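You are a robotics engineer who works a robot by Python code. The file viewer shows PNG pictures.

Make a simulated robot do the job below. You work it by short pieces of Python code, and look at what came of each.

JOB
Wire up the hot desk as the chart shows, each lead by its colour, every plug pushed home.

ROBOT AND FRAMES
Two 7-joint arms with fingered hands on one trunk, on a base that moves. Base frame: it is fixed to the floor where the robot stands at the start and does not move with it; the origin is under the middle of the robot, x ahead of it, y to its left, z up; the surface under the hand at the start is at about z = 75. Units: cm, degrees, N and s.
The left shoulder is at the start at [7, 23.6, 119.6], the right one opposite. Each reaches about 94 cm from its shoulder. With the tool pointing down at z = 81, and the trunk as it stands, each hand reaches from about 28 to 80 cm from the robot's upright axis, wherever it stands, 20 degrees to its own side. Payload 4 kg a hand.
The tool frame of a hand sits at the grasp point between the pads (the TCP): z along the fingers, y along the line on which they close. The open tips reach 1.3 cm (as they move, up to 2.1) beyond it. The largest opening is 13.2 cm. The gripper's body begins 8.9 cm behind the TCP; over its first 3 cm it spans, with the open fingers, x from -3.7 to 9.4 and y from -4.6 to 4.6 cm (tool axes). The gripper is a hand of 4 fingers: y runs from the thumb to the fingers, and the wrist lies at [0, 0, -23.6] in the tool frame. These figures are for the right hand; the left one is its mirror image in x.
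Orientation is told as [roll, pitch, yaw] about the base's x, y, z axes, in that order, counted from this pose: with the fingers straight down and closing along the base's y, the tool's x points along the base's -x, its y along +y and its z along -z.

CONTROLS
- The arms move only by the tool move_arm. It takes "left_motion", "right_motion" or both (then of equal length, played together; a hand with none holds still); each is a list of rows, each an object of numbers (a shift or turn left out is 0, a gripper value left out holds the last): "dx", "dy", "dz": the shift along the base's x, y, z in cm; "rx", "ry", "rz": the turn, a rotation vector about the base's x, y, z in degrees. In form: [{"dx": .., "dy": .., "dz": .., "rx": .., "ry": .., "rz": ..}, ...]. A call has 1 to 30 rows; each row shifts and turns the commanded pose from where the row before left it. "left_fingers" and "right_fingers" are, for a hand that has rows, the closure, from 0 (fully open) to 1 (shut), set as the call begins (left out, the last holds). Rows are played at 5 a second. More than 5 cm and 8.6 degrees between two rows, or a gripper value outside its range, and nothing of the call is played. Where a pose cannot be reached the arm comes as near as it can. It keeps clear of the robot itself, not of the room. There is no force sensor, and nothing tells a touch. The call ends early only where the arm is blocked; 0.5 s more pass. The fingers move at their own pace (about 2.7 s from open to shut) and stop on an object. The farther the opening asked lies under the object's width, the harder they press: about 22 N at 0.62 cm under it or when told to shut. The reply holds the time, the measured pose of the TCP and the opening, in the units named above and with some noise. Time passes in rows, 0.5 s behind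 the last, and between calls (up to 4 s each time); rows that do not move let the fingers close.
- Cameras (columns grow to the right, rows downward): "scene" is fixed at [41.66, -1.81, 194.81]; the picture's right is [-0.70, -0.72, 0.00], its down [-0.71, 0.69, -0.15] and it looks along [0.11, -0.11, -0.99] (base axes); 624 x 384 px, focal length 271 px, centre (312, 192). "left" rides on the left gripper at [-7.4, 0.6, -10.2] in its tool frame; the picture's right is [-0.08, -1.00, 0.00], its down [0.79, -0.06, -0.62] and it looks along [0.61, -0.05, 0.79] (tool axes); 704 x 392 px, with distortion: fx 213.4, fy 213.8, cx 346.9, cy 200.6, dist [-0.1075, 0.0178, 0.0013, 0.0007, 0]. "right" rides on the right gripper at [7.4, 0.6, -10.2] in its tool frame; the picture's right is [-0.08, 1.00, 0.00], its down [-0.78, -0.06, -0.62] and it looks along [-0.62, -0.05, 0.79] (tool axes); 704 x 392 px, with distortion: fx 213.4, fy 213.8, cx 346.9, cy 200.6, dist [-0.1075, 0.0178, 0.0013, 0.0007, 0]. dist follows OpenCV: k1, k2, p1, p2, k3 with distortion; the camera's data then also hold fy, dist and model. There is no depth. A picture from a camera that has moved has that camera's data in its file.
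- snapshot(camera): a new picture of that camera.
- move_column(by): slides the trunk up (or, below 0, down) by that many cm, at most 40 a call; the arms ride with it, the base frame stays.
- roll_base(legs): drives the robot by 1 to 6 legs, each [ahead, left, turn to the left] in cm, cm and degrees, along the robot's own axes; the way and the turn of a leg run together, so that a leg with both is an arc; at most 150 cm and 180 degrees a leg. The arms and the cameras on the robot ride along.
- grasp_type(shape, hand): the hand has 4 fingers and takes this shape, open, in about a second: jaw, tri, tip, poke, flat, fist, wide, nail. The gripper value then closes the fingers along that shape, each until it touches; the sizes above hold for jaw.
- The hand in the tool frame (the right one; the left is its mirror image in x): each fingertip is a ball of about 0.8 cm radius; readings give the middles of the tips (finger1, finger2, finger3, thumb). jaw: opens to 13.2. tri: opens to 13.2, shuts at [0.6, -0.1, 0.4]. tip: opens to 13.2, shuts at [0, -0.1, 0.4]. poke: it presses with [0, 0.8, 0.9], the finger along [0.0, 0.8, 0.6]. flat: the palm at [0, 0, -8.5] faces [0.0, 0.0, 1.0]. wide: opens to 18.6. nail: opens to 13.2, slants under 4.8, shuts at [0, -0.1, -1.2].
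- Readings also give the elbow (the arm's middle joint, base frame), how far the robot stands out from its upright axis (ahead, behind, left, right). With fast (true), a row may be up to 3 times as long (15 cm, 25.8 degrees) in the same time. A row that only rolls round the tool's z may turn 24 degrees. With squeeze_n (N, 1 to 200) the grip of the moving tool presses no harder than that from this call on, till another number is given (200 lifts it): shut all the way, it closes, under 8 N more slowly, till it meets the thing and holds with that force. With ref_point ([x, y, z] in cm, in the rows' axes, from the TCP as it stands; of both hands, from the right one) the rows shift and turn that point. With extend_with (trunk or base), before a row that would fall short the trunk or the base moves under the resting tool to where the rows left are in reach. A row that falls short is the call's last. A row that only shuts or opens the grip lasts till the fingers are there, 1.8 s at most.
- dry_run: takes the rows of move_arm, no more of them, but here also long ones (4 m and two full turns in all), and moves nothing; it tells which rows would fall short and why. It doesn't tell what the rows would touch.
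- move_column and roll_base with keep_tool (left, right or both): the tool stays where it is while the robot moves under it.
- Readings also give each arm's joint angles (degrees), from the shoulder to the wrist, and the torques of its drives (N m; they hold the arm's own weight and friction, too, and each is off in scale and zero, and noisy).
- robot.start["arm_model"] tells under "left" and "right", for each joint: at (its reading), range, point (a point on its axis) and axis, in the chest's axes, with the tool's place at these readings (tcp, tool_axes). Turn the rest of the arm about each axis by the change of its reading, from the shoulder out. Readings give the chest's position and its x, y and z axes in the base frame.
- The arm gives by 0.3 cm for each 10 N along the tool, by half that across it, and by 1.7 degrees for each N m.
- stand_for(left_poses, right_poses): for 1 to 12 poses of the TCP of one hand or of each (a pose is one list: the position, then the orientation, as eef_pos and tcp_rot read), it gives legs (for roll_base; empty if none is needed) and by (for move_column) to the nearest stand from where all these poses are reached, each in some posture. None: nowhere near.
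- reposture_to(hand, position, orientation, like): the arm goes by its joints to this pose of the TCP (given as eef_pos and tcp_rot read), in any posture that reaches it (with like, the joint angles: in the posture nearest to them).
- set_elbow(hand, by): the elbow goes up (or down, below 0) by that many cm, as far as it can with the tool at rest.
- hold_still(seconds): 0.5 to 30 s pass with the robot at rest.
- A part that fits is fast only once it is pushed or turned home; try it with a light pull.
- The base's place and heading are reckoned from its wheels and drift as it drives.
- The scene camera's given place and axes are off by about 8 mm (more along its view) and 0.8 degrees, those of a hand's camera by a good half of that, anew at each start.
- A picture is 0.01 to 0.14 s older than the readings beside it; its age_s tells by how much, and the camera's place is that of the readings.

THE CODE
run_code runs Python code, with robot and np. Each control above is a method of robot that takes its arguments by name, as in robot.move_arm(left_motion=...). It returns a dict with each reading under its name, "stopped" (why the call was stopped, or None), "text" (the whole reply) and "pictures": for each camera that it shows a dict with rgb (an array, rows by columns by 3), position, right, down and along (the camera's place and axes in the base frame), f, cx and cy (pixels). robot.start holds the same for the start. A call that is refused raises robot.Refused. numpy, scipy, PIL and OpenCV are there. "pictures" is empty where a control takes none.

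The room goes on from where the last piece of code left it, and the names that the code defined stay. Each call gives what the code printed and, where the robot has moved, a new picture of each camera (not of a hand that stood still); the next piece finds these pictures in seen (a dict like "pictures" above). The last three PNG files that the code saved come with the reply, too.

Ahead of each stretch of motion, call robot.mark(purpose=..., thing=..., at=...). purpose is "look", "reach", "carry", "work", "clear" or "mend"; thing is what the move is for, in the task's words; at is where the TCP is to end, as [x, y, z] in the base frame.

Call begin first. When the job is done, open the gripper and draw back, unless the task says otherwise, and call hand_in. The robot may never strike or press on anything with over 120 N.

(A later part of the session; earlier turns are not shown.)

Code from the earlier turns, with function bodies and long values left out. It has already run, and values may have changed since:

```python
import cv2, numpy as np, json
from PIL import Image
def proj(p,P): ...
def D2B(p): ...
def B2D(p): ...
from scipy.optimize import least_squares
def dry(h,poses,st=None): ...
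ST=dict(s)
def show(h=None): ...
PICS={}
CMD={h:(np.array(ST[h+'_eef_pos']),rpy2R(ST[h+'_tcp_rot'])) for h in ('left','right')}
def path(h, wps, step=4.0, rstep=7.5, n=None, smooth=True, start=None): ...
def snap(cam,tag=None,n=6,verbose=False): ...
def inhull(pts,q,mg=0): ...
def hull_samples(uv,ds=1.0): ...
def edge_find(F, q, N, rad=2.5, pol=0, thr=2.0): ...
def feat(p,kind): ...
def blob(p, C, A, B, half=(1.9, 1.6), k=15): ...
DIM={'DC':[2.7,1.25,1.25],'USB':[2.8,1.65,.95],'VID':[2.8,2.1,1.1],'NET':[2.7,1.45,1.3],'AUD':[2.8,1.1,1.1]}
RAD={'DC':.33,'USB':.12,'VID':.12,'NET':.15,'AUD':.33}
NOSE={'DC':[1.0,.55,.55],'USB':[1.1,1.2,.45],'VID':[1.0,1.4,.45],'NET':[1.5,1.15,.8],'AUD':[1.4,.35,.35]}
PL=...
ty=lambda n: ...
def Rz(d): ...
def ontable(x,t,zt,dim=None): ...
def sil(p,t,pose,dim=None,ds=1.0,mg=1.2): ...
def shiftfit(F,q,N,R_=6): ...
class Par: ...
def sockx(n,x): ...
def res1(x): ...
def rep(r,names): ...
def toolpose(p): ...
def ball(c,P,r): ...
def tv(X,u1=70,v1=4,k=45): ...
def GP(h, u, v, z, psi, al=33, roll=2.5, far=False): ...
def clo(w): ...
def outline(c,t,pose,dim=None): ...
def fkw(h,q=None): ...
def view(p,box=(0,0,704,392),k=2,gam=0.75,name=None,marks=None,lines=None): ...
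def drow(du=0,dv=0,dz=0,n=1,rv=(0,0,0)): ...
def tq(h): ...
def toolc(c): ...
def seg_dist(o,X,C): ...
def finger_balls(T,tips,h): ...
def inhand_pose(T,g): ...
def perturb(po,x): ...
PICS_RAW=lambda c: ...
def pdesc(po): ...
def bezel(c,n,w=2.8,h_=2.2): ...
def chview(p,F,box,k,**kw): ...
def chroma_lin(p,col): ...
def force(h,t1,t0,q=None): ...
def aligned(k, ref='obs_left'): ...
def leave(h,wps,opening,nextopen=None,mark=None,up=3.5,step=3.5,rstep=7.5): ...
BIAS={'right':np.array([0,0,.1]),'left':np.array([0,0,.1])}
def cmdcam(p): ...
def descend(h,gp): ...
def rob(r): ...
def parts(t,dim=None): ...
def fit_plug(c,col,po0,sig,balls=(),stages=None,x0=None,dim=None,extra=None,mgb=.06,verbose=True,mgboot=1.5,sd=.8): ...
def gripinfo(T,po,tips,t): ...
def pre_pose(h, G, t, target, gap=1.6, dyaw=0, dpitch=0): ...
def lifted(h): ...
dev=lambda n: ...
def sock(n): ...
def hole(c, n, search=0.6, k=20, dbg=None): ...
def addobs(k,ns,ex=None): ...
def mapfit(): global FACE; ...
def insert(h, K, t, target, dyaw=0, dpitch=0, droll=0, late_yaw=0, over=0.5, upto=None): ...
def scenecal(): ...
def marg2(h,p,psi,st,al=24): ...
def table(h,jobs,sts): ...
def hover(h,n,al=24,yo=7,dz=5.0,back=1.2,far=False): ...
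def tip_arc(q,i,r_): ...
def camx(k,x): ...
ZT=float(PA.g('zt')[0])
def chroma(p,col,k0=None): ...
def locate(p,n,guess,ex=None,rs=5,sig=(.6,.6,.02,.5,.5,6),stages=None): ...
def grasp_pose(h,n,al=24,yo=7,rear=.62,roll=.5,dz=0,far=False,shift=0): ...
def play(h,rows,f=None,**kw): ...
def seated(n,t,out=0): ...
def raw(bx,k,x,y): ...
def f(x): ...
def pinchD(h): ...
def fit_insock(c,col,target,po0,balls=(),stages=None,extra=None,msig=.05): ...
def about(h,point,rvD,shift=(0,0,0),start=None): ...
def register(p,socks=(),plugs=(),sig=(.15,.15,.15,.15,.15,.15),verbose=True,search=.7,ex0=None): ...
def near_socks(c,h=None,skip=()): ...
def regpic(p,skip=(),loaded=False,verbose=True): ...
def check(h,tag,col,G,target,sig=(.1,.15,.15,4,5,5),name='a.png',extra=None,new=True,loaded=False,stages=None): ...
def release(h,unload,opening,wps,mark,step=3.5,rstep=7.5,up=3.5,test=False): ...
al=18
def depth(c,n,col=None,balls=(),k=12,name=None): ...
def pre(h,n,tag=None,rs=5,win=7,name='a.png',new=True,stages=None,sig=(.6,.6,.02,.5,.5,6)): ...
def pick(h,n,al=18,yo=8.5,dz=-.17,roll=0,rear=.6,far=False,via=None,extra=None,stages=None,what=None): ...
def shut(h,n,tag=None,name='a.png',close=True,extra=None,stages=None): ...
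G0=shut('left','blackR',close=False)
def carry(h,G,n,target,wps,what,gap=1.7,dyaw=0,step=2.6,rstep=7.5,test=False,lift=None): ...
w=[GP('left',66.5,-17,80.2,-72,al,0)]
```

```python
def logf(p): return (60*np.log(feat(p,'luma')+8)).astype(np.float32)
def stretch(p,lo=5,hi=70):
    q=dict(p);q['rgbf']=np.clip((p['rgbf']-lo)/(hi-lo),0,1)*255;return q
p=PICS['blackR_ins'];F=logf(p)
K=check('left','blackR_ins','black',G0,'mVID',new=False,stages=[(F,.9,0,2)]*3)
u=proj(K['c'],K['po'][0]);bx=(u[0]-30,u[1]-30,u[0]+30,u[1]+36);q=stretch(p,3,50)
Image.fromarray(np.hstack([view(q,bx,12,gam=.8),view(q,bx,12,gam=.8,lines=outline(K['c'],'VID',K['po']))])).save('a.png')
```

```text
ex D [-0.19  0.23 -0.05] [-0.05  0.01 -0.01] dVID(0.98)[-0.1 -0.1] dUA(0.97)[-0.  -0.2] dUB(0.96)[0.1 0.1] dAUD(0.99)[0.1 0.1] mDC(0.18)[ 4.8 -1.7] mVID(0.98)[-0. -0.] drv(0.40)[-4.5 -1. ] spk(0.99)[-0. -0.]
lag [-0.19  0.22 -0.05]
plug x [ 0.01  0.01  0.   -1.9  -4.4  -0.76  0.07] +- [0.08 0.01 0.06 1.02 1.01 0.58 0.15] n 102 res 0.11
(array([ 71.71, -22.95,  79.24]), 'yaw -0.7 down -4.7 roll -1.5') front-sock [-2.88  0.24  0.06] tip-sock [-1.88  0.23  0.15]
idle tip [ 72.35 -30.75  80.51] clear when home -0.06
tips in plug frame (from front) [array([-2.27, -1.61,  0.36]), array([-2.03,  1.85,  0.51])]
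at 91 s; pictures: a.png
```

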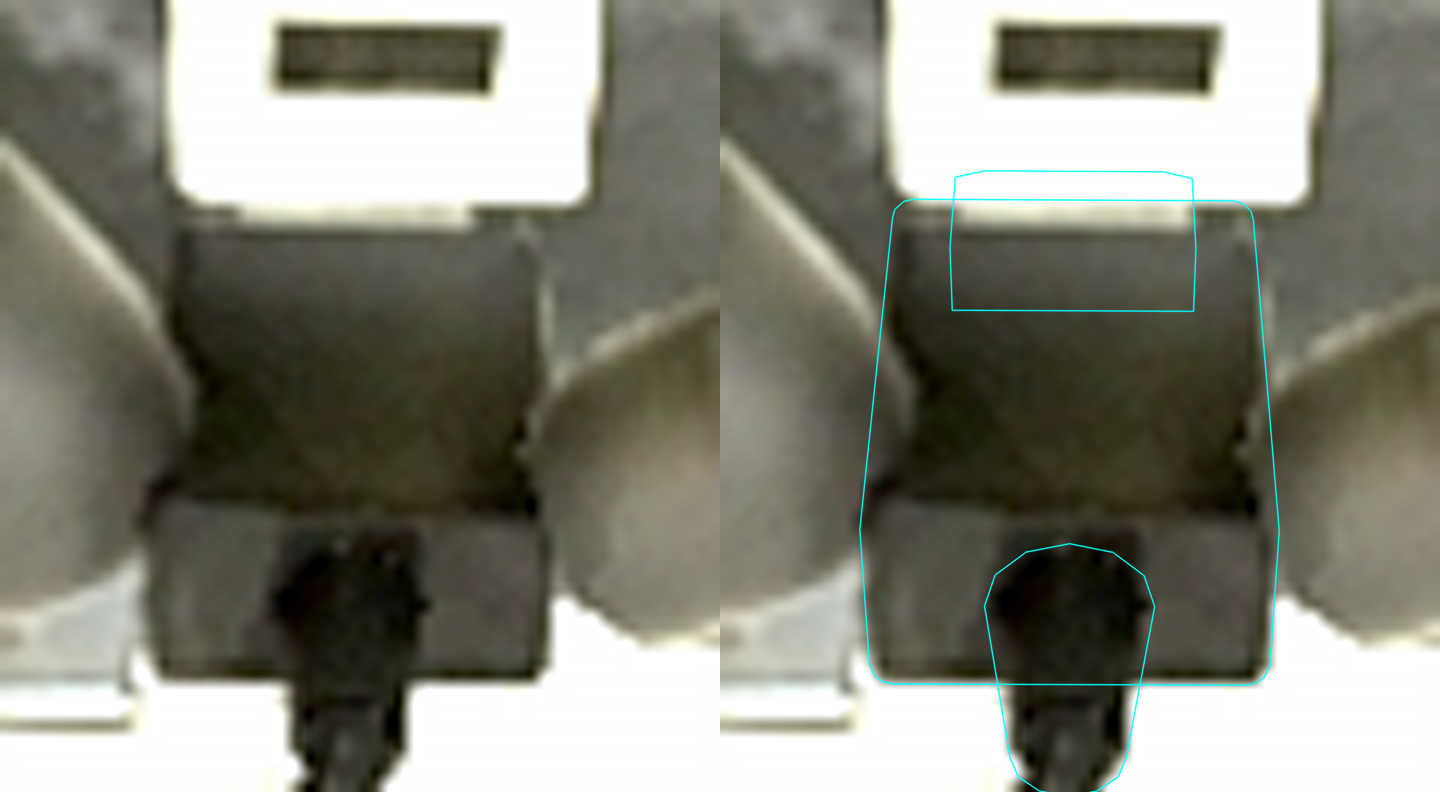

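```python
import inspect
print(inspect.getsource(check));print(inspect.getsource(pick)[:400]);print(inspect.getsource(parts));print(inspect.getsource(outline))
p=PICS['blackR_ins'];c=K['c'];T=K['T']
po_g=(T[0]+T[1]@G0[0],T[1]@G0[1]);print('from grasp',pdesc(po_g));print('auto',pdesc(K['po']))
ps=stretch(p,5,90)
Image.fromarray(np.hstack([view(ps,bx,12,gam=.8),view(ps,bx,12,gam=.8,lines=outline(c,'VID',po_g)+[bezel(c,'mVID')])])).save('a.png')
print(bx,sock('mVID'))
```

```text
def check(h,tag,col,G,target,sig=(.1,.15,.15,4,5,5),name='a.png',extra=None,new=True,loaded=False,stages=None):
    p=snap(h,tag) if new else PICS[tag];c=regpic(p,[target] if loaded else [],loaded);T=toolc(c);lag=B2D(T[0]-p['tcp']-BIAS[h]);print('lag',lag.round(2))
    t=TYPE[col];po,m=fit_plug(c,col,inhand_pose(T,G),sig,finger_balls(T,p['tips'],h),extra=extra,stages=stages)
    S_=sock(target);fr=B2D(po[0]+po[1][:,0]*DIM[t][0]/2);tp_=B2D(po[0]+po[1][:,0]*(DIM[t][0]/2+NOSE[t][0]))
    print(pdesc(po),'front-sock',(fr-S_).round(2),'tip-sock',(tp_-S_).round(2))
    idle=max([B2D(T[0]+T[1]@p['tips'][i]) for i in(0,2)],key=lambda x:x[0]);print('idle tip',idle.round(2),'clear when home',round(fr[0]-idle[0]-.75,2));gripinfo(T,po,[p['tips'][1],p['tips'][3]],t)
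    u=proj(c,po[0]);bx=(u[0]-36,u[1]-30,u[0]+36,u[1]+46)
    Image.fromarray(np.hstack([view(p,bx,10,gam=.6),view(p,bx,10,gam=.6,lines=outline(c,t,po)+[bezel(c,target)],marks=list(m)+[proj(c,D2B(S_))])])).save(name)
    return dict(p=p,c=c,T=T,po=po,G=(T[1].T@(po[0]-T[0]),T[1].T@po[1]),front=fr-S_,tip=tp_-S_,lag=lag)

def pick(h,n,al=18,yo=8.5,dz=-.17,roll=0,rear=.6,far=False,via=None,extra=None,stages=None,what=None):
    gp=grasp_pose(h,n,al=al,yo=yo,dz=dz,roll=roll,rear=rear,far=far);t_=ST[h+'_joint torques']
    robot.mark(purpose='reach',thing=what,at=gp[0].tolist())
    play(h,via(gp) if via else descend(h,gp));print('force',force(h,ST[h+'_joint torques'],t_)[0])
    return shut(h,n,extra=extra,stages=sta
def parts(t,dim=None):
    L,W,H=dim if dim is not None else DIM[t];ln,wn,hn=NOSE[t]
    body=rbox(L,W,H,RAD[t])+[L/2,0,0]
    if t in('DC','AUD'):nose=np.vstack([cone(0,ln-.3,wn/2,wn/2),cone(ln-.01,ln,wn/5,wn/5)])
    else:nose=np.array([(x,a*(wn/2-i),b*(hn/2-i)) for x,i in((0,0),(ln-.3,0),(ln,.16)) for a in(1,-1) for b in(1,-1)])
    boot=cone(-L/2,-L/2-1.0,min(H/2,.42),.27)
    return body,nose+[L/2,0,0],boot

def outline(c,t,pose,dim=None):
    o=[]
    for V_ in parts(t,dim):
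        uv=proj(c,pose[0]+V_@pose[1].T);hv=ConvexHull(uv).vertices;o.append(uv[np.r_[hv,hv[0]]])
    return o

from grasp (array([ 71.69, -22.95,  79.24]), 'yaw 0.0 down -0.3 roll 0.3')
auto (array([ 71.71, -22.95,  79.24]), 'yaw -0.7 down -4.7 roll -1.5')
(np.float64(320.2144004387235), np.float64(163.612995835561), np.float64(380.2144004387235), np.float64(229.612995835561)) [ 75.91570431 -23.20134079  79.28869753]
at 91 s; pictures: a.png
```

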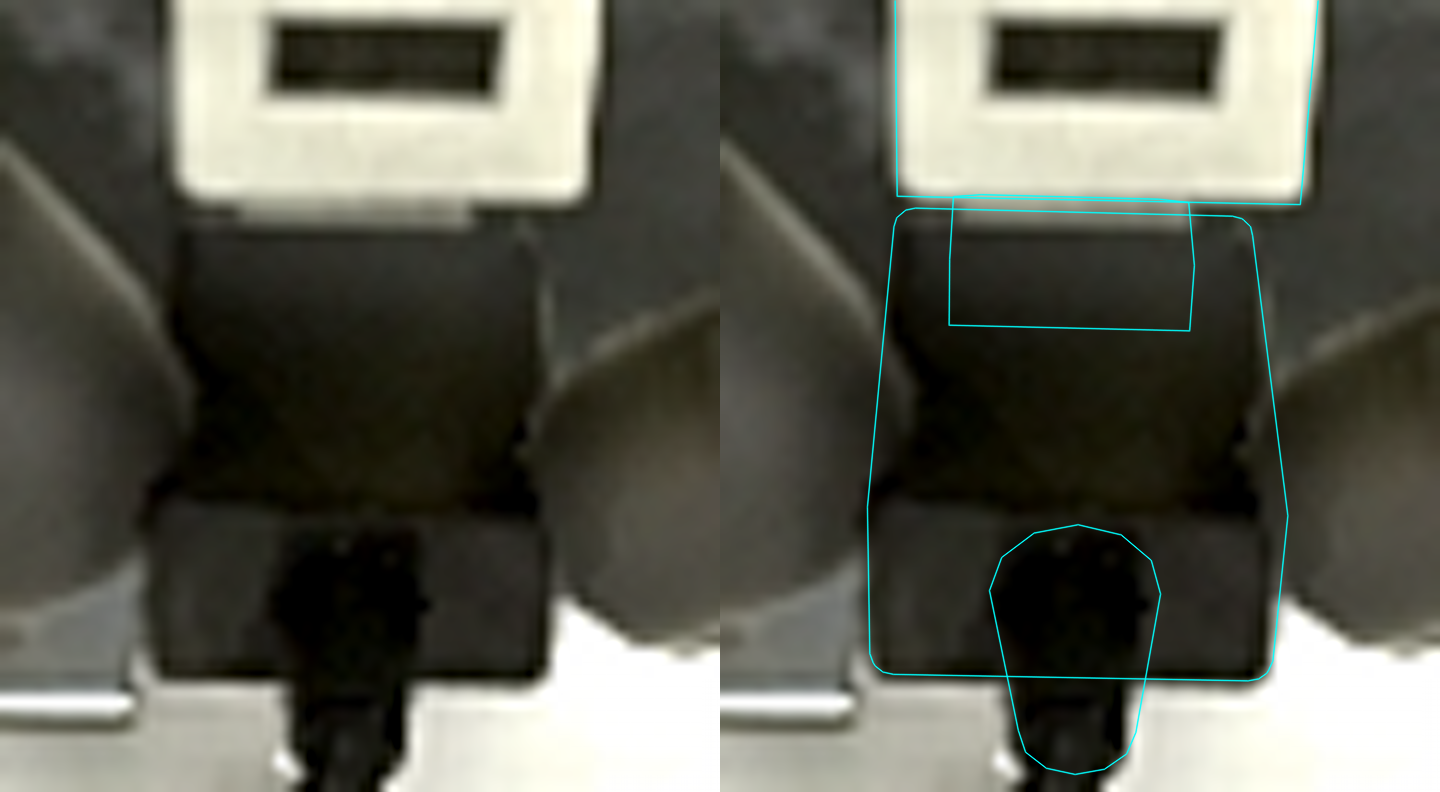

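```python
L,W,H=DIM['VID'];ln,wn,hn=NOSE['VID'];print(NOSE['VID'],RAD['VID'])
def edgefit(c,po0,t,obs,sig=(.1,.15,.15,4,4,4),sd=.35):
    # obs: list of (pixel, A, B): the pixel lies on the image of the plug-frame segment AB
    sig=np.array(sig,float)
    def f(y):
        po=perturb(po0,y);e=[]
        for uv,A,B in obs:
            a,b=proj(c,po[0]+np.array([A,B],float)@po[1].T);d=(b-a)/np.linalg.norm(b-a);e.append((uv-a)@[-d[1],d[0]])
        return np.r_[y/sig,np.array(e)/sd]
    r=least_squares(f,np.zeros(6),x_scale=sig);print(r.x.round(2),(r.fun[6:]*sd).round(2));return perturb(po0,r.x)
R_=lambda x,y:raw(bx,12,x,y);e=.03
ft=((L/2-e,-1,H/2-e),(L/2-e,1,H/2-e));rt=((-L/2+e,-1,H/2-e),(-L/2+e,1,H/2-e));rb=((-L/2+e,-1,-H/2+e),(-L/2+e,1,-H/2+e))
lt=((-1,W/2-e,H/2-e),(1,W/2-e,H/2-e));rtt=((-1,-W/2+e,H/2-e),(1,-W/2+e,H/2-e));lr=((-L/2+e,W/2-e,-1),(-L/2+e,W/2-e,1));rr=((-L/2+e,-W/2+e,-1),(-L/2+e,-W/2+e,1))
nl=((L/2,wn/2,hn/2),(L/2+.7,wn/2,hn/2));nr=((L/2,-wn/2,hn/2),(L/2+.7,-wn/2,hn/2))
obs=[(R_(270,227),*ft),(R_(450,230),*ft),(R_(220,503),*rt),(R_(490,514),*rt),(R_(210,679),*rb),(R_(490,682),*rb),(R_(176,260),*lt),(R_(538,290),*rtt),(R_(146,540),*lr),(R_(151,650),*lr),(R_(554,560),*rr),(R_(550,650),*rr),(R_(239,214),*nl),(R_(473,217),*nr)]
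po=edgefit(c,po_g,'VID',obs);S_=sock('mVID')
print(pdesc(po),'tip',(B2D(po[0]+po[1][:,0]*(L/2+ln))-S_).round(2))
Image.fromarray(np.hstack([view(ps,bx,12,gam=.8),view(ps,bx,12,gam=.8,lines=outline(c,'VID',po)+[bezel(c,'mVID')])])).save('a.png')
gripinfo(T,po,[p['tips'][i] for i in range(4)],'VID')
```

```text
[1.0, 1.4, 0.45] 0.12
[-0.05  0.01 -0.07 -0.74  0.76 -0.92] [-0.13 -0.04  0.11 -0.35  0.09  0.29 -0.12  0.12 -0.21 -0.08  0.01  0.29
  0.07 -0.08]
(array([ 71.64, -22.94,  79.18]), 'yaw -0.9 down 0.5 roll -0.4') tip [-1.93  0.22 -0.13]
tips in plug frame (from front) [array([-4.91, -7.53, -0.15]), array([-2.24, -1.61,  0.38]), array([-0.52, -7.8 ,  1.29]), array([-2.01,  1.85,  0.48])]
at 91 s; pictures: a.png
```

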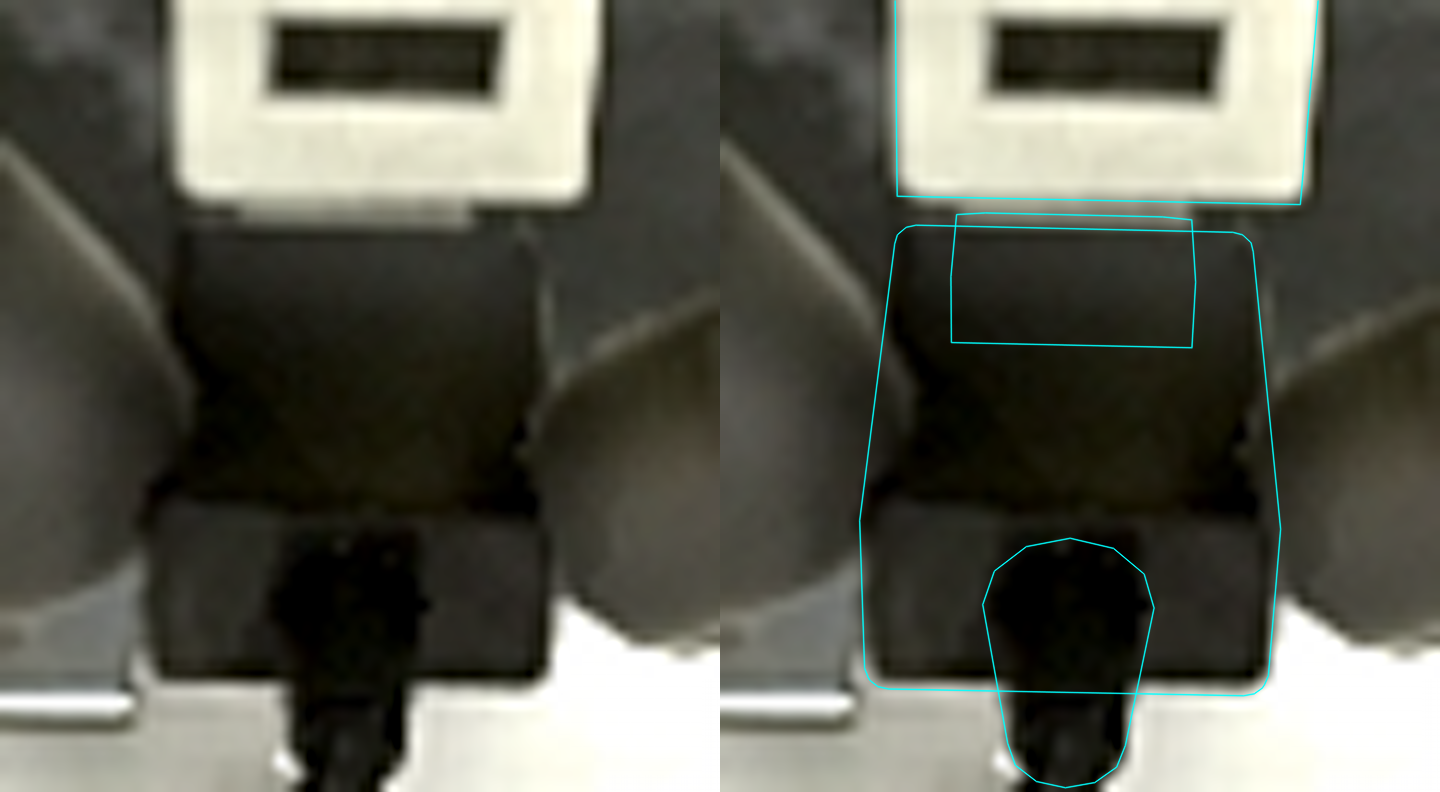

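```python
bx=tuple(int(x) for x in bx)
obs=[(R_(270,227),*ft),(R_(450,230),*ft),(R_(220,503),*rt),(R_(490,514),*rt),(R_(210,679),*rb),(R_(490,682),*rb),(R_(176,260),*lt),(R_(538,290),*rtt),(R_(146,540),*lr),(R_(151,650),*lr),(R_(554,560),*rr),(R_(550,650),*rr),(R_(239,214),*nl),(R_(473,217),*nr)]
po=edgefit(c,po_g,'VID',obs);S_=sock('mVID')
print(pdesc(po),'tip',(B2D(po[0]+po[1][:,0]*(L/2+ln))-S_).round(2))
Image.fromarray(np.hstack([view(ps,bx,12,gam=.8),view(ps,bx,12,gam=.8,lines=outline(c,'VID',po)+[bezel(c,'mVID')])])).save('a.png')
gripinfo(T,po,[p['tips'][i] for i in range(4)],'VID')
```

```text
[-0.07 -0.   -0.1  -0.77  0.89 -0.98] [-0.13 -0.05  0.11 -0.35  0.09  0.28 -0.13  0.13 -0.21 -0.08  0.02  0.3
  0.06 -0.07]
(array([ 71.63, -22.96,  79.14]), 'yaw -1.0 down 0.6 roll -0.4') tip [-1.95  0.2  -0.17]
tips in plug frame (from front) [array([-4.89, -7.52, -0.13]), array([-2.22, -1.6 ,  0.41]), array([-0.5 , -7.79,  1.32]), array([-2.  ,  1.87,  0.51])]
at 91 s; pictures: a.png
```

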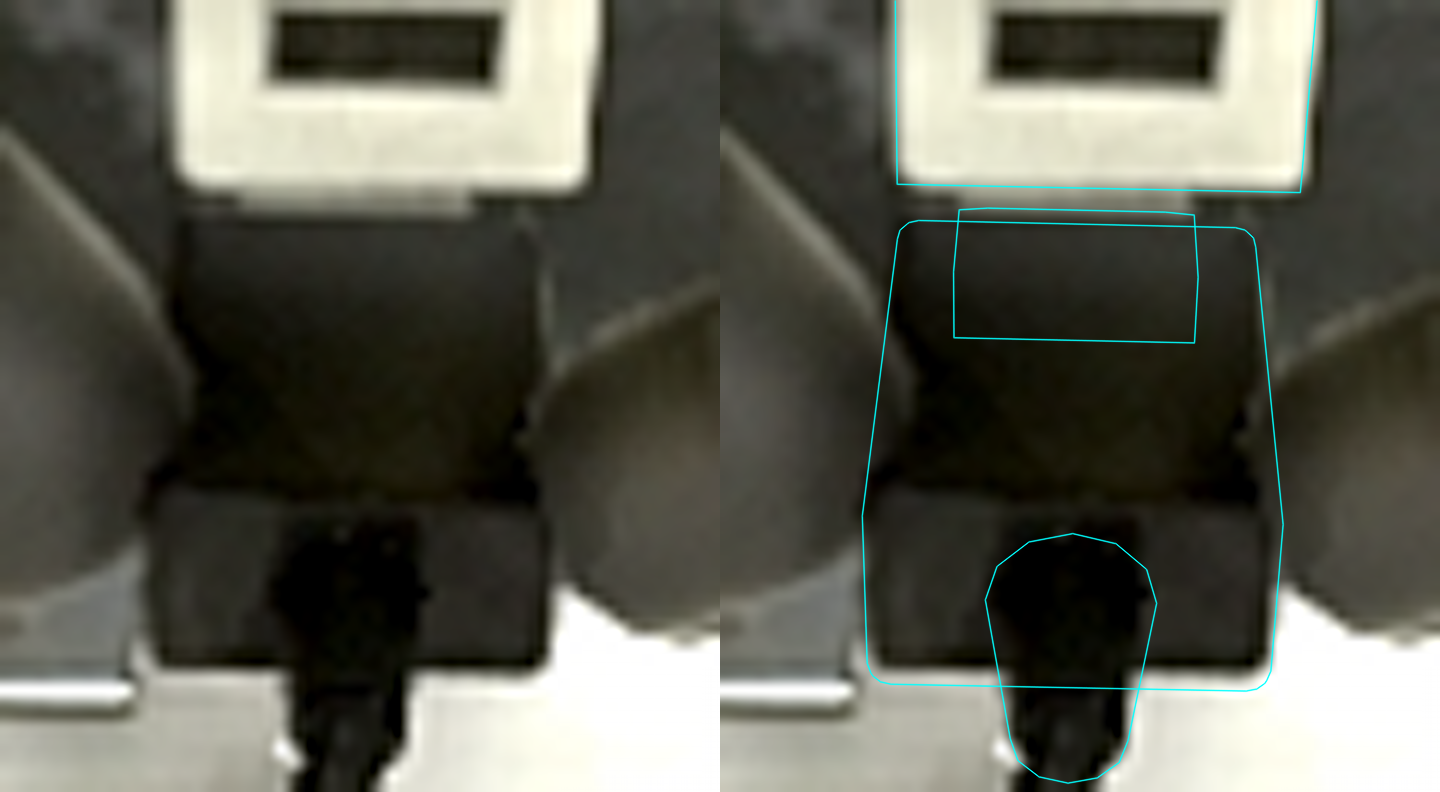

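```python
def raw(bx,k,x,y): return np.array([round(bx[2])-.5-(x+.5)/k,round(bx[3])-.5-(y+.5)/k])
bx=(320,164,380,230)
obs=[(R_(270,227),*ft),(R_(450,230),*ft),(R_(220,503),*rt),(R_(490,514),*rt),(R_(210,679),*rb),(R_(490,682),*rb),(R_(176,260),*lt),(R_(538,290),*rtt),(R_(146,540),*lr),(R_(151,650),*lr),(R_(554,560),*rr),(R_(550,650),*rr),(R_(239,214),*nl),(R_(473,217),*nr)]
po=edgefit(c,po_g,'VID',obs);S_=sock('mVID')
print(pdesc(po),'tip',(B2D(po[0]+po[1][:,0]*(L/2+ln))-S_).round(2))
Image.fromarray(np.hstack([view(ps,bx,12,gam=.8),view(ps,bx,12,gam=.8,lines=outline(c,'VID',po)+[bezel(c,'mVID')])])).save('a.png')
gripinfo(T,po,[p['tips'][i] for i in range(4)],'VID')
```

```text
[-0.04 -0.   -0.04 -0.77  0.68 -0.97] [-0.12 -0.04  0.11 -0.35  0.1   0.3  -0.12  0.12 -0.2  -0.08  0.01  0.29
  0.07 -0.08]
(array([ 71.65, -22.96,  79.2 ]), 'yaw -1.0 down 0.4 roll -0.4') tip [-1.92  0.21 -0.11]
tips in plug frame (from front) [array([-4.92, -7.52, -0.18]), array([-2.25, -1.6 ,  0.35]), array([-0.52, -7.79,  1.26]), array([-2.02,  1.87,  0.45])]
at 91 s; pictures: a.png
```

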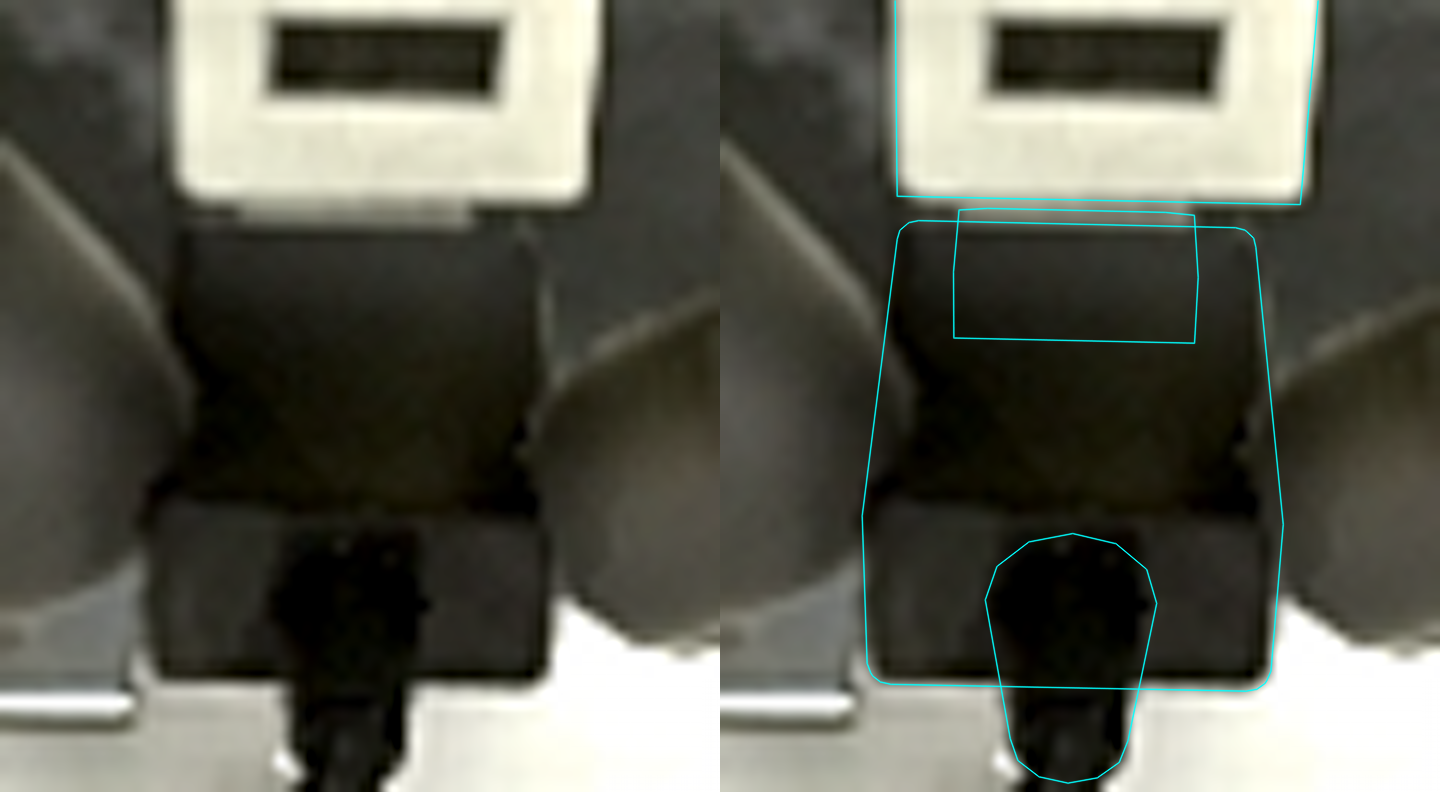

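```python
h='left'
K['po']=(po[0]+[0,0,.02],po[1]);G1=(T[1].T@(K['po'][0]-T[0]),T[1].T@po[1])
rows,endp=insert(h,K,'VID','mVID',dyaw=.4,dpitch=-.3,late_yaw=-1.3,over=.85)
t0=ST[h+'_joint torques']
robot.mark(purpose='work',thing='black lead, plug into MONITOR VIDEO',at=endp[0].tolist())
play(h,rows);print(len(rows),'force',force(h,ST[h+'_joint torques'],t0))
K2=check(h,'blackR_home','black',G1,'mVID',loaded=True)
p=K2['p'];u=proj(K2['c'],K2['po'][0]);bx=(u[0]-30,u[1]-30,u[0]+30,u[1]+36);ps=stretch(p,5,90)
Image.fromarray(np.hstack([view(ps,bx,12,gam=.8),view(ps,bx,12,gam=.8,lines=outline(K2['c'],'VID',seated('mVID','VID'))+[bezel(K2['c'],'mVID')])])).save('b.png')
```

```text
left err [-0.81  0.19  0.3 ] [ 0.3   0.05 -0.16] w 1.66
10 force (array([19.4, -1.4, -9. ]), array([ 0.82, -0.41, -0.02, -0.59, -0.03,  0.08,  0.05]))
ex D [-0.99  0.15  0.07] [0.05 0.01 0.21] dUA(0.97)[ 0.1 -0. ] dUB(0.96)[-0. -0.] dAUD(0.97)[0. 0.] mDC(0.97)[-0.1 -0.1] drv(0.58)[-0.2 -0.1] spk(0.99)[0. 0.]
lag [-0.99  0.19  0.07]
plug x [ -0.06   0.11   0.04  -0.6  -12.94   2.85  -0.21] +- [0.08 0.01 0.06 2.37 2.17 1.14 0.19] n 48 res 0.3
(array([ 74.57, -23.08,  79.44]), 'yaw 0.9 down -12.4 roll -1.3') front-sock [-0.04  0.15  0.44] tip-sock [0.93 0.16 0.65]
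idle tip [ 75.16 -30.99  80.7 ] clear when home -0.04
tips in plug frame (from front) [array([-2.14, -1.11,  0.64]), array([-1.81,  1.41,  0.66])]
at 93 s; pictures: scene, left, a.png, b.png
```

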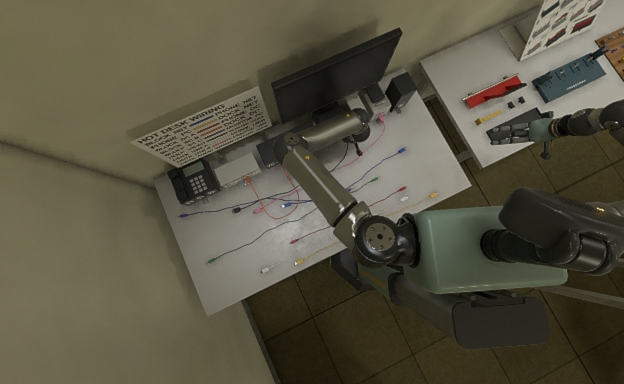

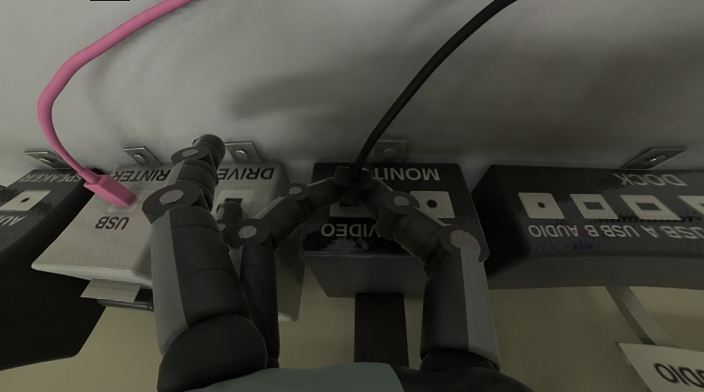

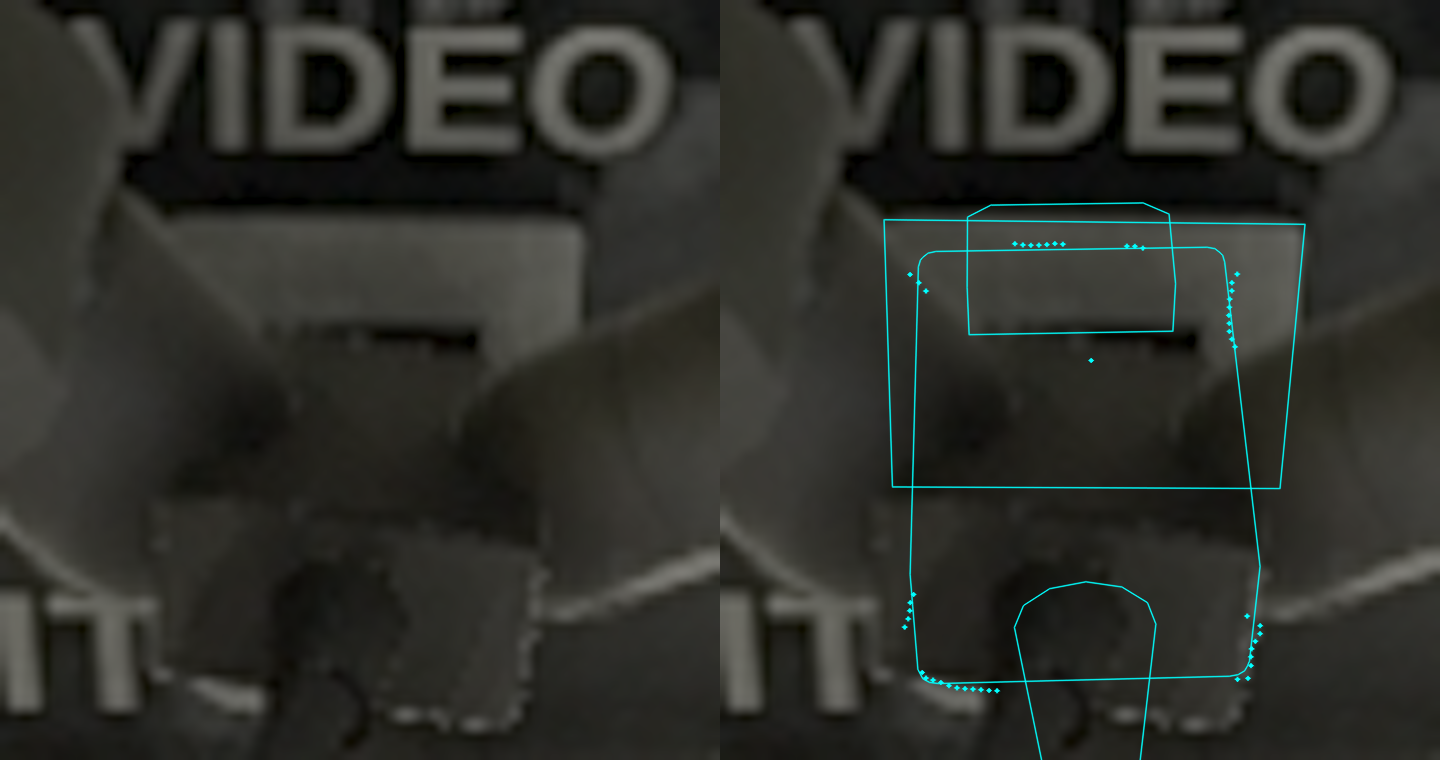

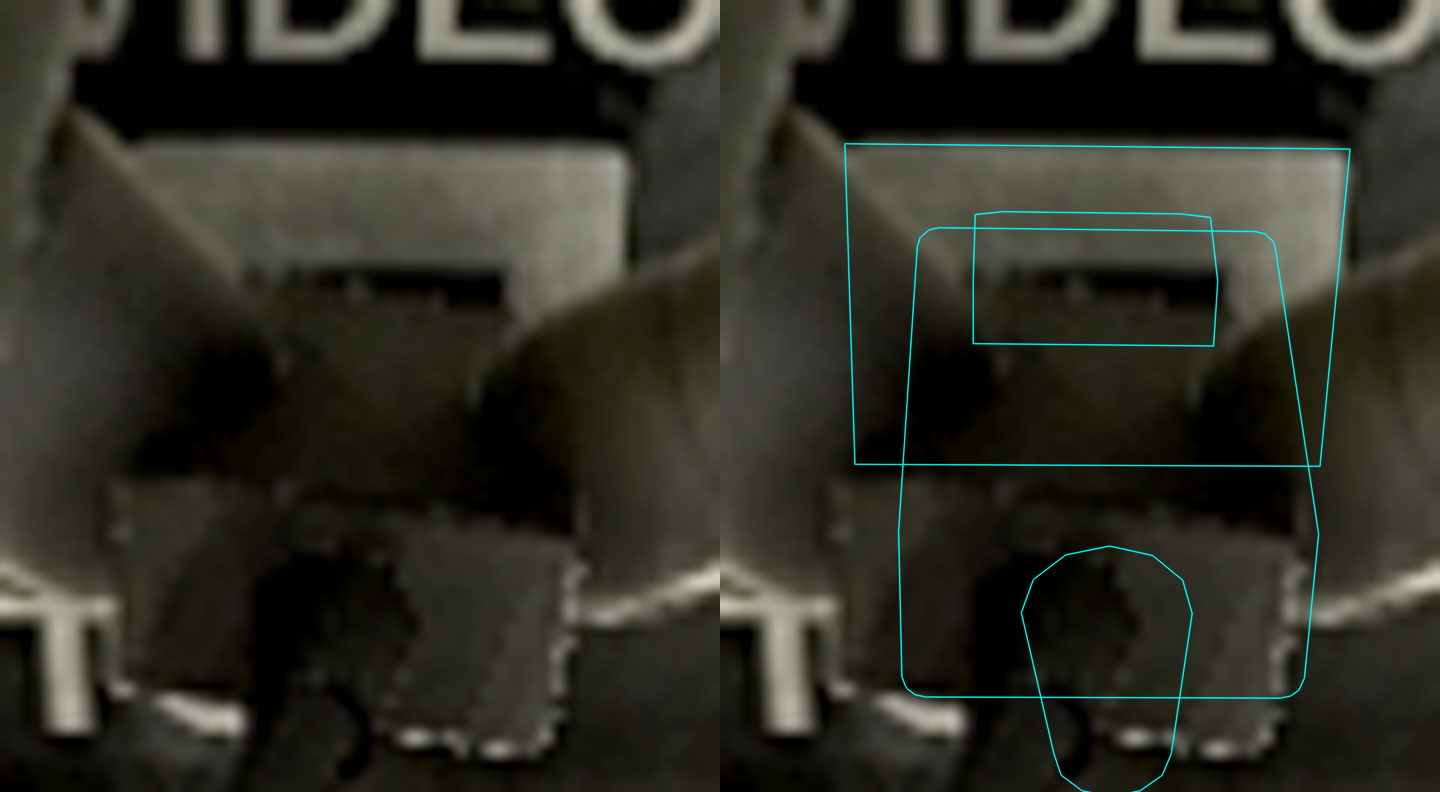

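```python
p=snap(h,'blackR_home2',n=24);c=regpic(p,['mVID'],True);T=toolc(c);print(p['tips'],p['w'])
bx=(318,166,382,236);ps=stretch(p,3,60)
Image.fromarray(view(ps,bx,14,gam=.8)).save('a.png')
view(stretch(p,3,120),(250,110,450,280),6,gam=.8,name='b.png');
```

```text
ex D [-0.99  0.15  0.07] [0.05 0.01 0.21] dUA(0.97)[ 0.1 -0. ] dUB(0.96)[-0. -0.] dAUD(0.97)[0. 0.] mDC(0.97)[-0.1 -0.1] drv(0.58)[-0.2 -0.1] spk(0.99)[0.  0.1]
[[-2.3   7.76  0.34]
 [-0.05  1.1   0.29]
 [ 2.33  7.69  0.38]
 [-0.03 -1.44  0.21]] 1.66
at 93 s; pictures: a.png, b.png
```

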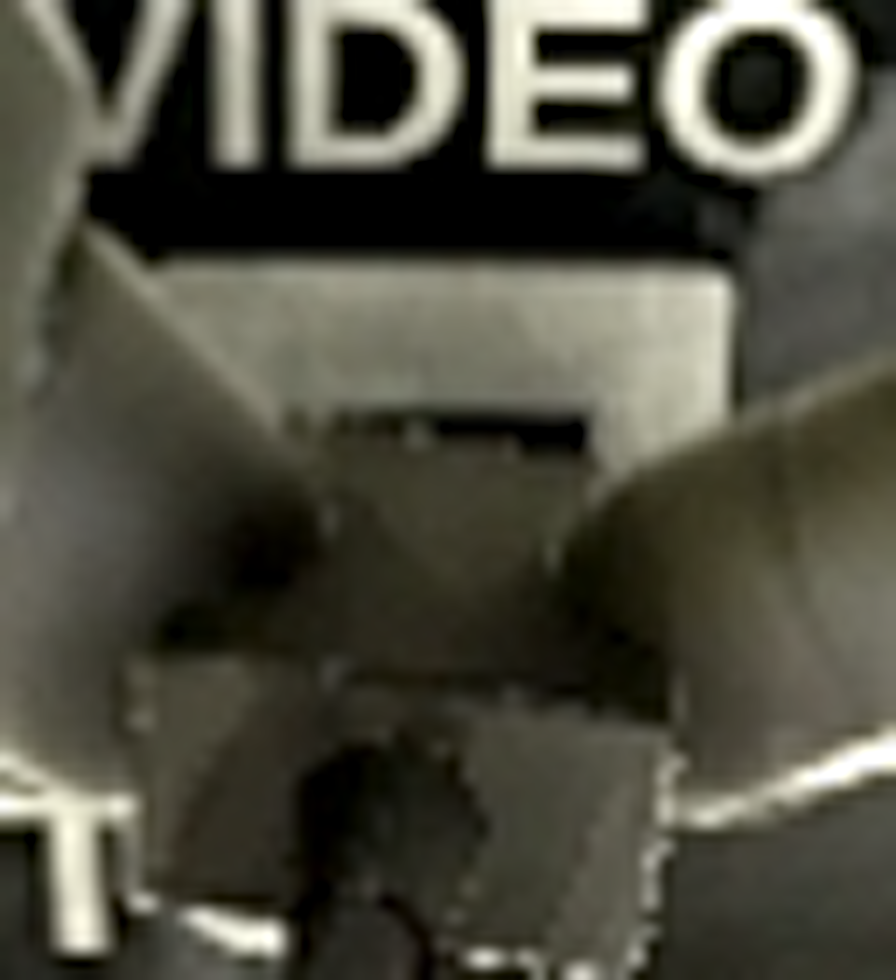

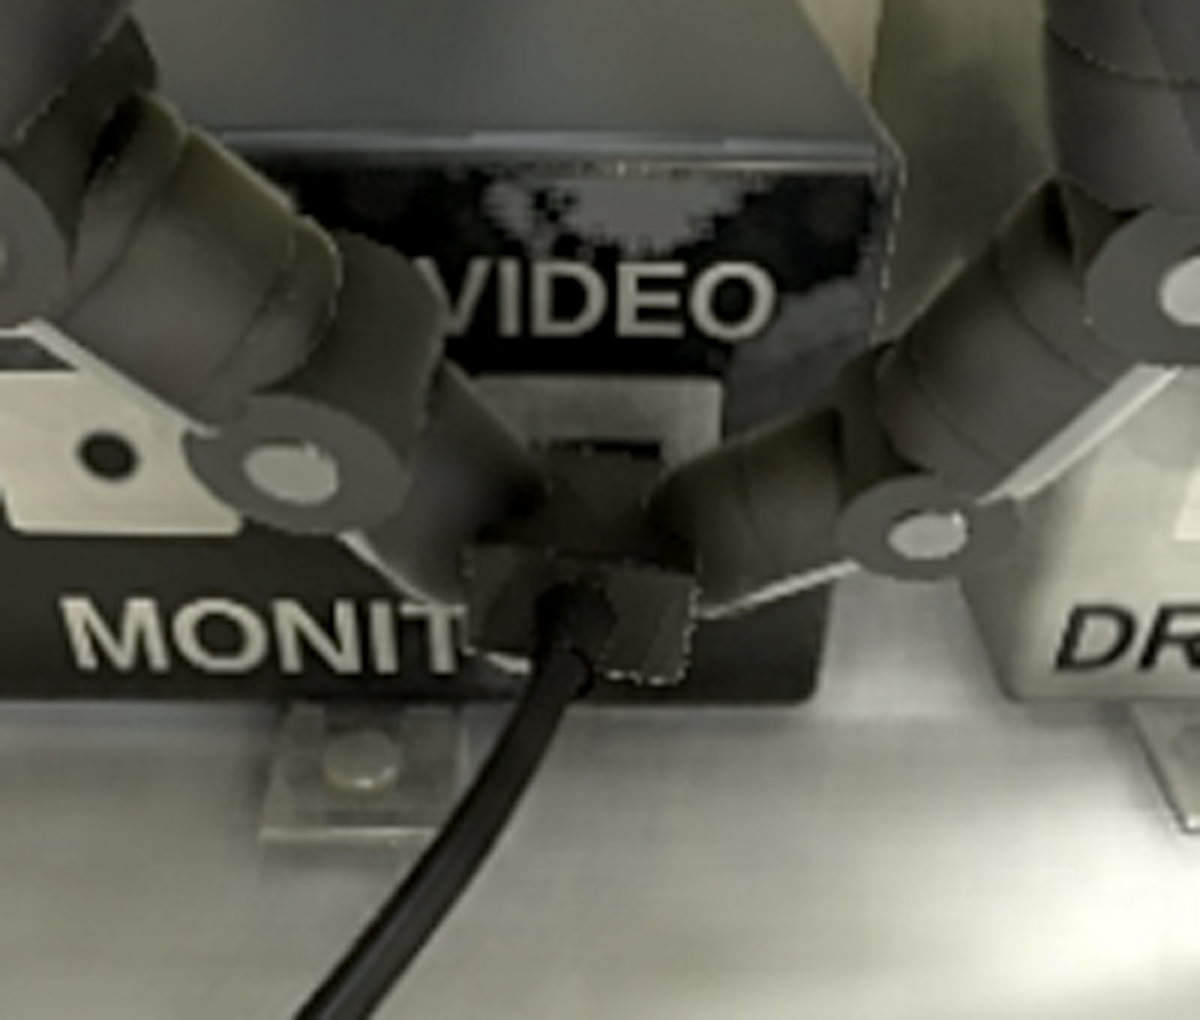

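```python
R_=lambda x,y:raw(bx,14,x,y)
obs=[(R_(340,424),*ft),(R_(560,452),*ft),(R_(170,648),*rt),(R_(400,682),*rt),(R_(640,722),*rt),(R_(200,905),*rb),(R_(500,953),*rb),(R_(600,965),*rb),(R_(128,700),*lr),(R_(136,870),*lr),(R_(668,780),*rr),(R_(645,920),*rr)]
po=edgefit(c,seated('mVID','VID',.8),'VID',obs,sig=(1,1,1,15,15,15));S_=sock('mVID')
print(pdesc(po),'tip',(B2D(po[0]+po[1][:,0]*(L/2+ln))-S_).round(2),'front',(B2D(po[0]+po[1][:,0]*(L/2))-S_).round(2))
Image.fromarray(np.hstack([view(ps,bx,11,gam=.8),view(ps,bx,11,gam=.8,lines=outline(c,'VID',po)+[bezel(c,'mVID')])])).save('a.png')
gripinfo(T,po,[p['tips'][i] for i in range(4)],'VID');print([B2D(T[0]+T[1]@x).round(2) for x in p['tips']])
print(ST['left_joint torques'],t0)
```

```text
[-0.26  0.07  0.54  3.02 12.45 -9.41] [-0.22 -0.13 -0.03 -0.18 -0.65  0.57  0.26  0.44 -1.02  0.26  0.52  0.23]
(array([ 73.51, -23.13,  79.83]), 'yaw -9.6 down 12.6 roll 2.0') tip [-0.15 -0.31  0.03] front [-1.11 -0.15  0.25]
tips in plug frame (from front) [array([-2.66, -7.81, -0.57]), array([-1.04, -1.01,  0.19]), array([ 1.33, -7.42,  1.75]), array([-1.18,  1.52,  0.1 ])]
[array([ 70.77, -30.56,  79.3 ]), array([ 73.66, -24.19,  79.92]), array([ 75.16, -30.99,  80.7 ]), array([ 73.95, -21.66,  79.95])]
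[22.1, 6.43, 7.43, -4.04, 0.99, -3.97, -0.16] [16.38, 2.8, 6.01, 4.31, 0.09, -0.43, -0.21]
at 93 s; pictures: a.png
```

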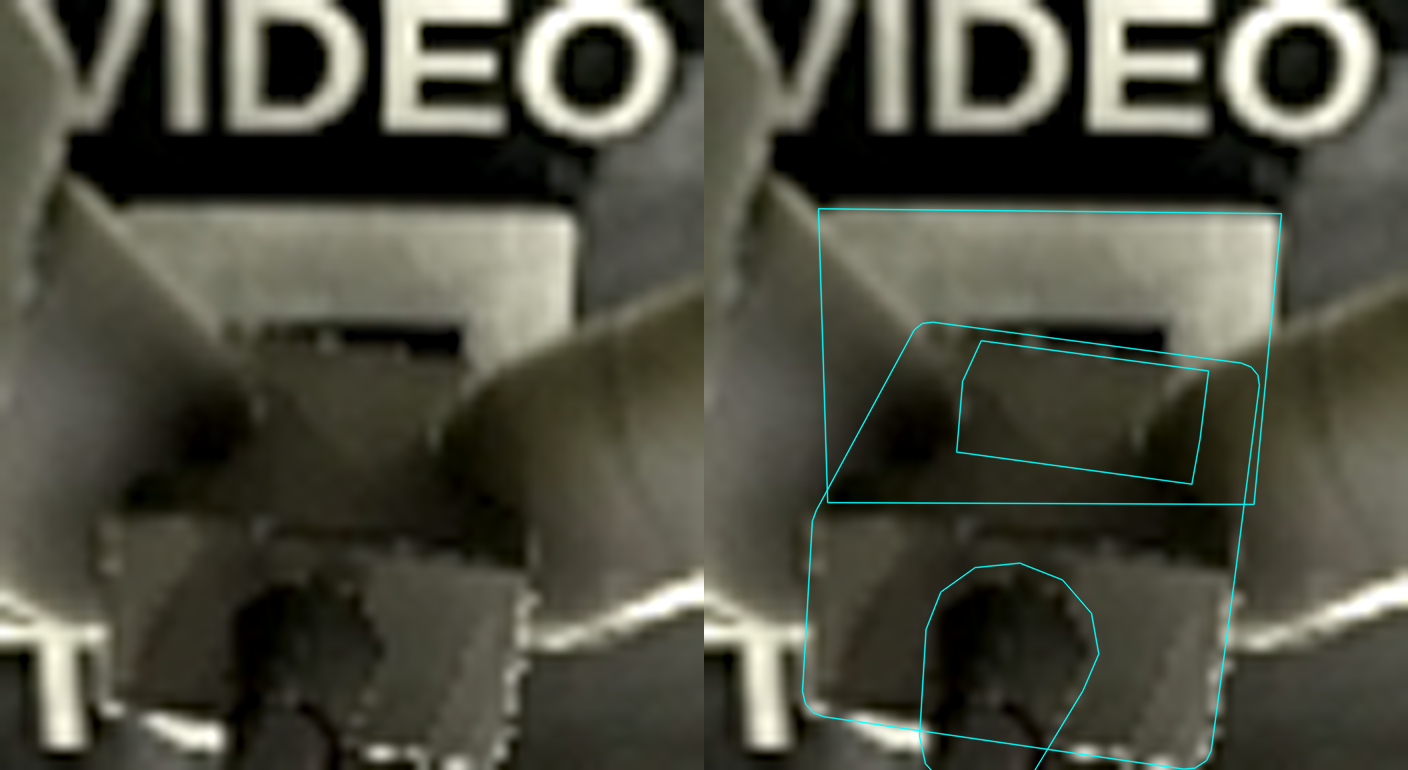

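```python
for k_ in PICS:
    q=PICS[k_]
    if 'tips' in q and q.get('w',9)<3 : print(k_,q['w'],q['tips'][1],q['tips'][3],round(np.linalg.norm(q['tips'][1]-q['tips'][3]),2))
print(B2D(c['position']))
def circ(c,C,r):
    d=C-c['position'];d/=np.linalg.norm(d);a=np.cross(d,[0,0,1.]);a/=np.linalg.norm(a);b=np.cross(d,a);t=np.linspace(0,2*np.pi,40)
    return proj(c,C+r*(np.cos(t)[:,None]*a+np.sin(t)[:,None]*b))
bx2=(305,160,395,245)
ls=[circ(c,T[0]+T[1]@p['tips'][i],.8) for i in(1,3)]
p0_=PICS['blackR_ins'];ls0=[circ(K['c'],K['T'][0]+K['T'][1]@p0_['tips'][i],.8) for i in(1,3)]
Image.fromarray(np.hstack([view(stretch(p0_,3,90),bx2,9,gam=.8,lines=ls0),view(ps,bx2,9,gam=.8,lines=ls)])).save('a.png')
print(ST['text'][:1500])
```

```text
orL_low 1.92 [0.   1.69 0.45] [-0.07 -2.04  0.4 ] 3.73
orL_shut 0.84 [0.03 1.01 0.51] [ 0.03 -1.33  0.32] 2.35
orL_ins 0.75 [-0.03  1.07  0.54] [ 0.   -1.41  0.33] 2.49
orL_half 0.8 [-0.03  1.07  0.54] [ 0.03 -1.31  0.34] 2.39
orL_home 0.85 [-0.03  1.07  0.54] [ 0.   -1.13  0.18] 2.23
orL_home2 0.86 [-0.03  1.07  0.54] [ 0.   -1.13  0.18] 2.23
orL_pull 0.81 [-0.03  1.07  0.54] [-0.05 -1.37  0.33] 2.45
orL_pull2 0.73 [0.01 1.14 0.59] [-0.05 -1.37  0.33] 2.52
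orL_h3 0.83 [0.04 0.98 0.48] [ 0.04 -1.24  0.32] 2.23
orL_h4 0.87 [0.04 0.98 0.48] [-0.02 -1.31  0.17] 2.31
orR_pre 2.5 [-0.02  2.05  0.44] [-0.02 -2.3   0.23] 4.36
orR_shut 0.91 [0.02 0.86 0.41] [ 0.03 -1.58  0.32] 2.44
orR_ins 0.79 [0.02 0.86 0.41] [ 0.03 -1.58  0.32] 2.44
orR_home 0.86 [0.02 0.86 0.41] [-0.02 -1.38  0.14] 2.26
s3_right 2.48 [-0.07  1.99  0.51] [-0.06 -2.23  0.25] 4.23
L_a 2.93 [-0.08  2.29  0.5 ] [ 0.02 -2.39  0.34] 4.68
L_b 2.94 [-0.08  2.29  0.5 ] [ 0.02 -2.39  0.34] 4.68
pinkR_pre 2.94 [-0.02  2.34  0.51] [ 0.02 -2.39  0.34] 4.73
pinkR_shut 1.4 [0.   1.21 0.43] [-0.07 -1.63  0.3 ] 2.84
pinkR_ins 1.33 [-0.01  1.13  0.46] [-0.07 -1.63  0.3 ] 2.77
pinkR_home 1.1 [0.01 0.56 0.15] [ 0.01 -1.15  0.15] 1.71
R_obs 2.48 [-0.07  1.99  0.51] [-0.06 -2.23  0.25] 4.23
pinkR_re 2.82 [-0.04  2.19  0.58] [ 0.03 -2.38  0.43] 4.57
pinkR_re2 1.37 [-0.05  1.2   0.39] [ 0.   -1.82  0.27] 3.02
pinkR_home2 1.34 [-0.05  1.2   0.39] [ 0.05 -1.7   0.31] 2.9
pinkR_home3 1.35 [-0.05  1.2   0.39] [ 0.07 -1.56  0.29] 2.76
pinkR_home4 1.37 [-0.05  1.2   0.39] [ 0.07 -1.56  0.29] 2.76
R_obs2 2.48 [-0.07  1.99  0.51] [-0.06 -2.23  0.25] 4.23
blackR_shut 1.87 [0.03 1.48 0.37] [-0.06 -1.78  0.32] 3.26
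blackR_ins 1.82 [-0.04  1.65  0.47] [-0.05 -1.82  0.32] 3.47
blackR_home 1.66 [-0.05  1.1   0.29] [-0.03 -1.44  0.21] 2.54
blackR_home2 1.66 [-0.05  1.1   0.29] [-0.03 -1.44  0.21] 2.54
[ 63.58961537 -22.64336654  87.42441321]
clock: 93.1
left_eef_pos: [62.9, -44.88, 80.29]
left_tcp_rot: [1.2, 18.2, 155.2]
left_grip_width: 1.66
left_shape: tip
left_fingertips: [[-2.3, 7.76, 0.34], [-0.05, 1.1, 0.29], [2.33, 7.69, 0.38], [-0.03, -1.44, 0.21]]
left_joint angles: [74.9, 39.8, -104.4, 102.6, -62.1, -33.6, 73.5]
left_joint torques: [22.1, 6.43, 7.43, -4.04, 0.99, -3.97, -0.16]
left_elbow: [63.9, -15.55, 120.85]
right_eef_pos: [15.31, -82.66, 101.52]
right_tcp_rot: [2.7, -11.9, -40.4]
right_grip_width: 2.48
right_shape: tip
right_fingertips: [[2.26, 10.31, -1.22], [-0.07, 1.99, 0.51], [-2.26, 10.16, -1.2], [-0.06, -2.23, 0.25]]
right_joint angles: [115.2, 86.6, -108.8, 131.0, -83.4, -1.1, 44.5]
right_joint torques: [8.47, -6.89, 7.83, -1.47, 0.68, -0.21, 0.05]
right_elbow: [-19.0, -78.24, 130.32]
left joints allow a turn about the tool's z of: [260.0, -110.0]
trunk travel left (down, up): [-76.9, 17.1]
robot x, y, heading: [9.28, -26.46, -40.0]
stands out: [58.3, 28.8, 50.9, 65.4]
chest position: [9.41, -26.55, 128.85]
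chest axes: [[0.7656, -0.6433, -0.0005], [0.6433, 0.7656, 0.0016], [-0.0006, -0.0015, 1.0]]
at 93 s; pictures: a.png
```

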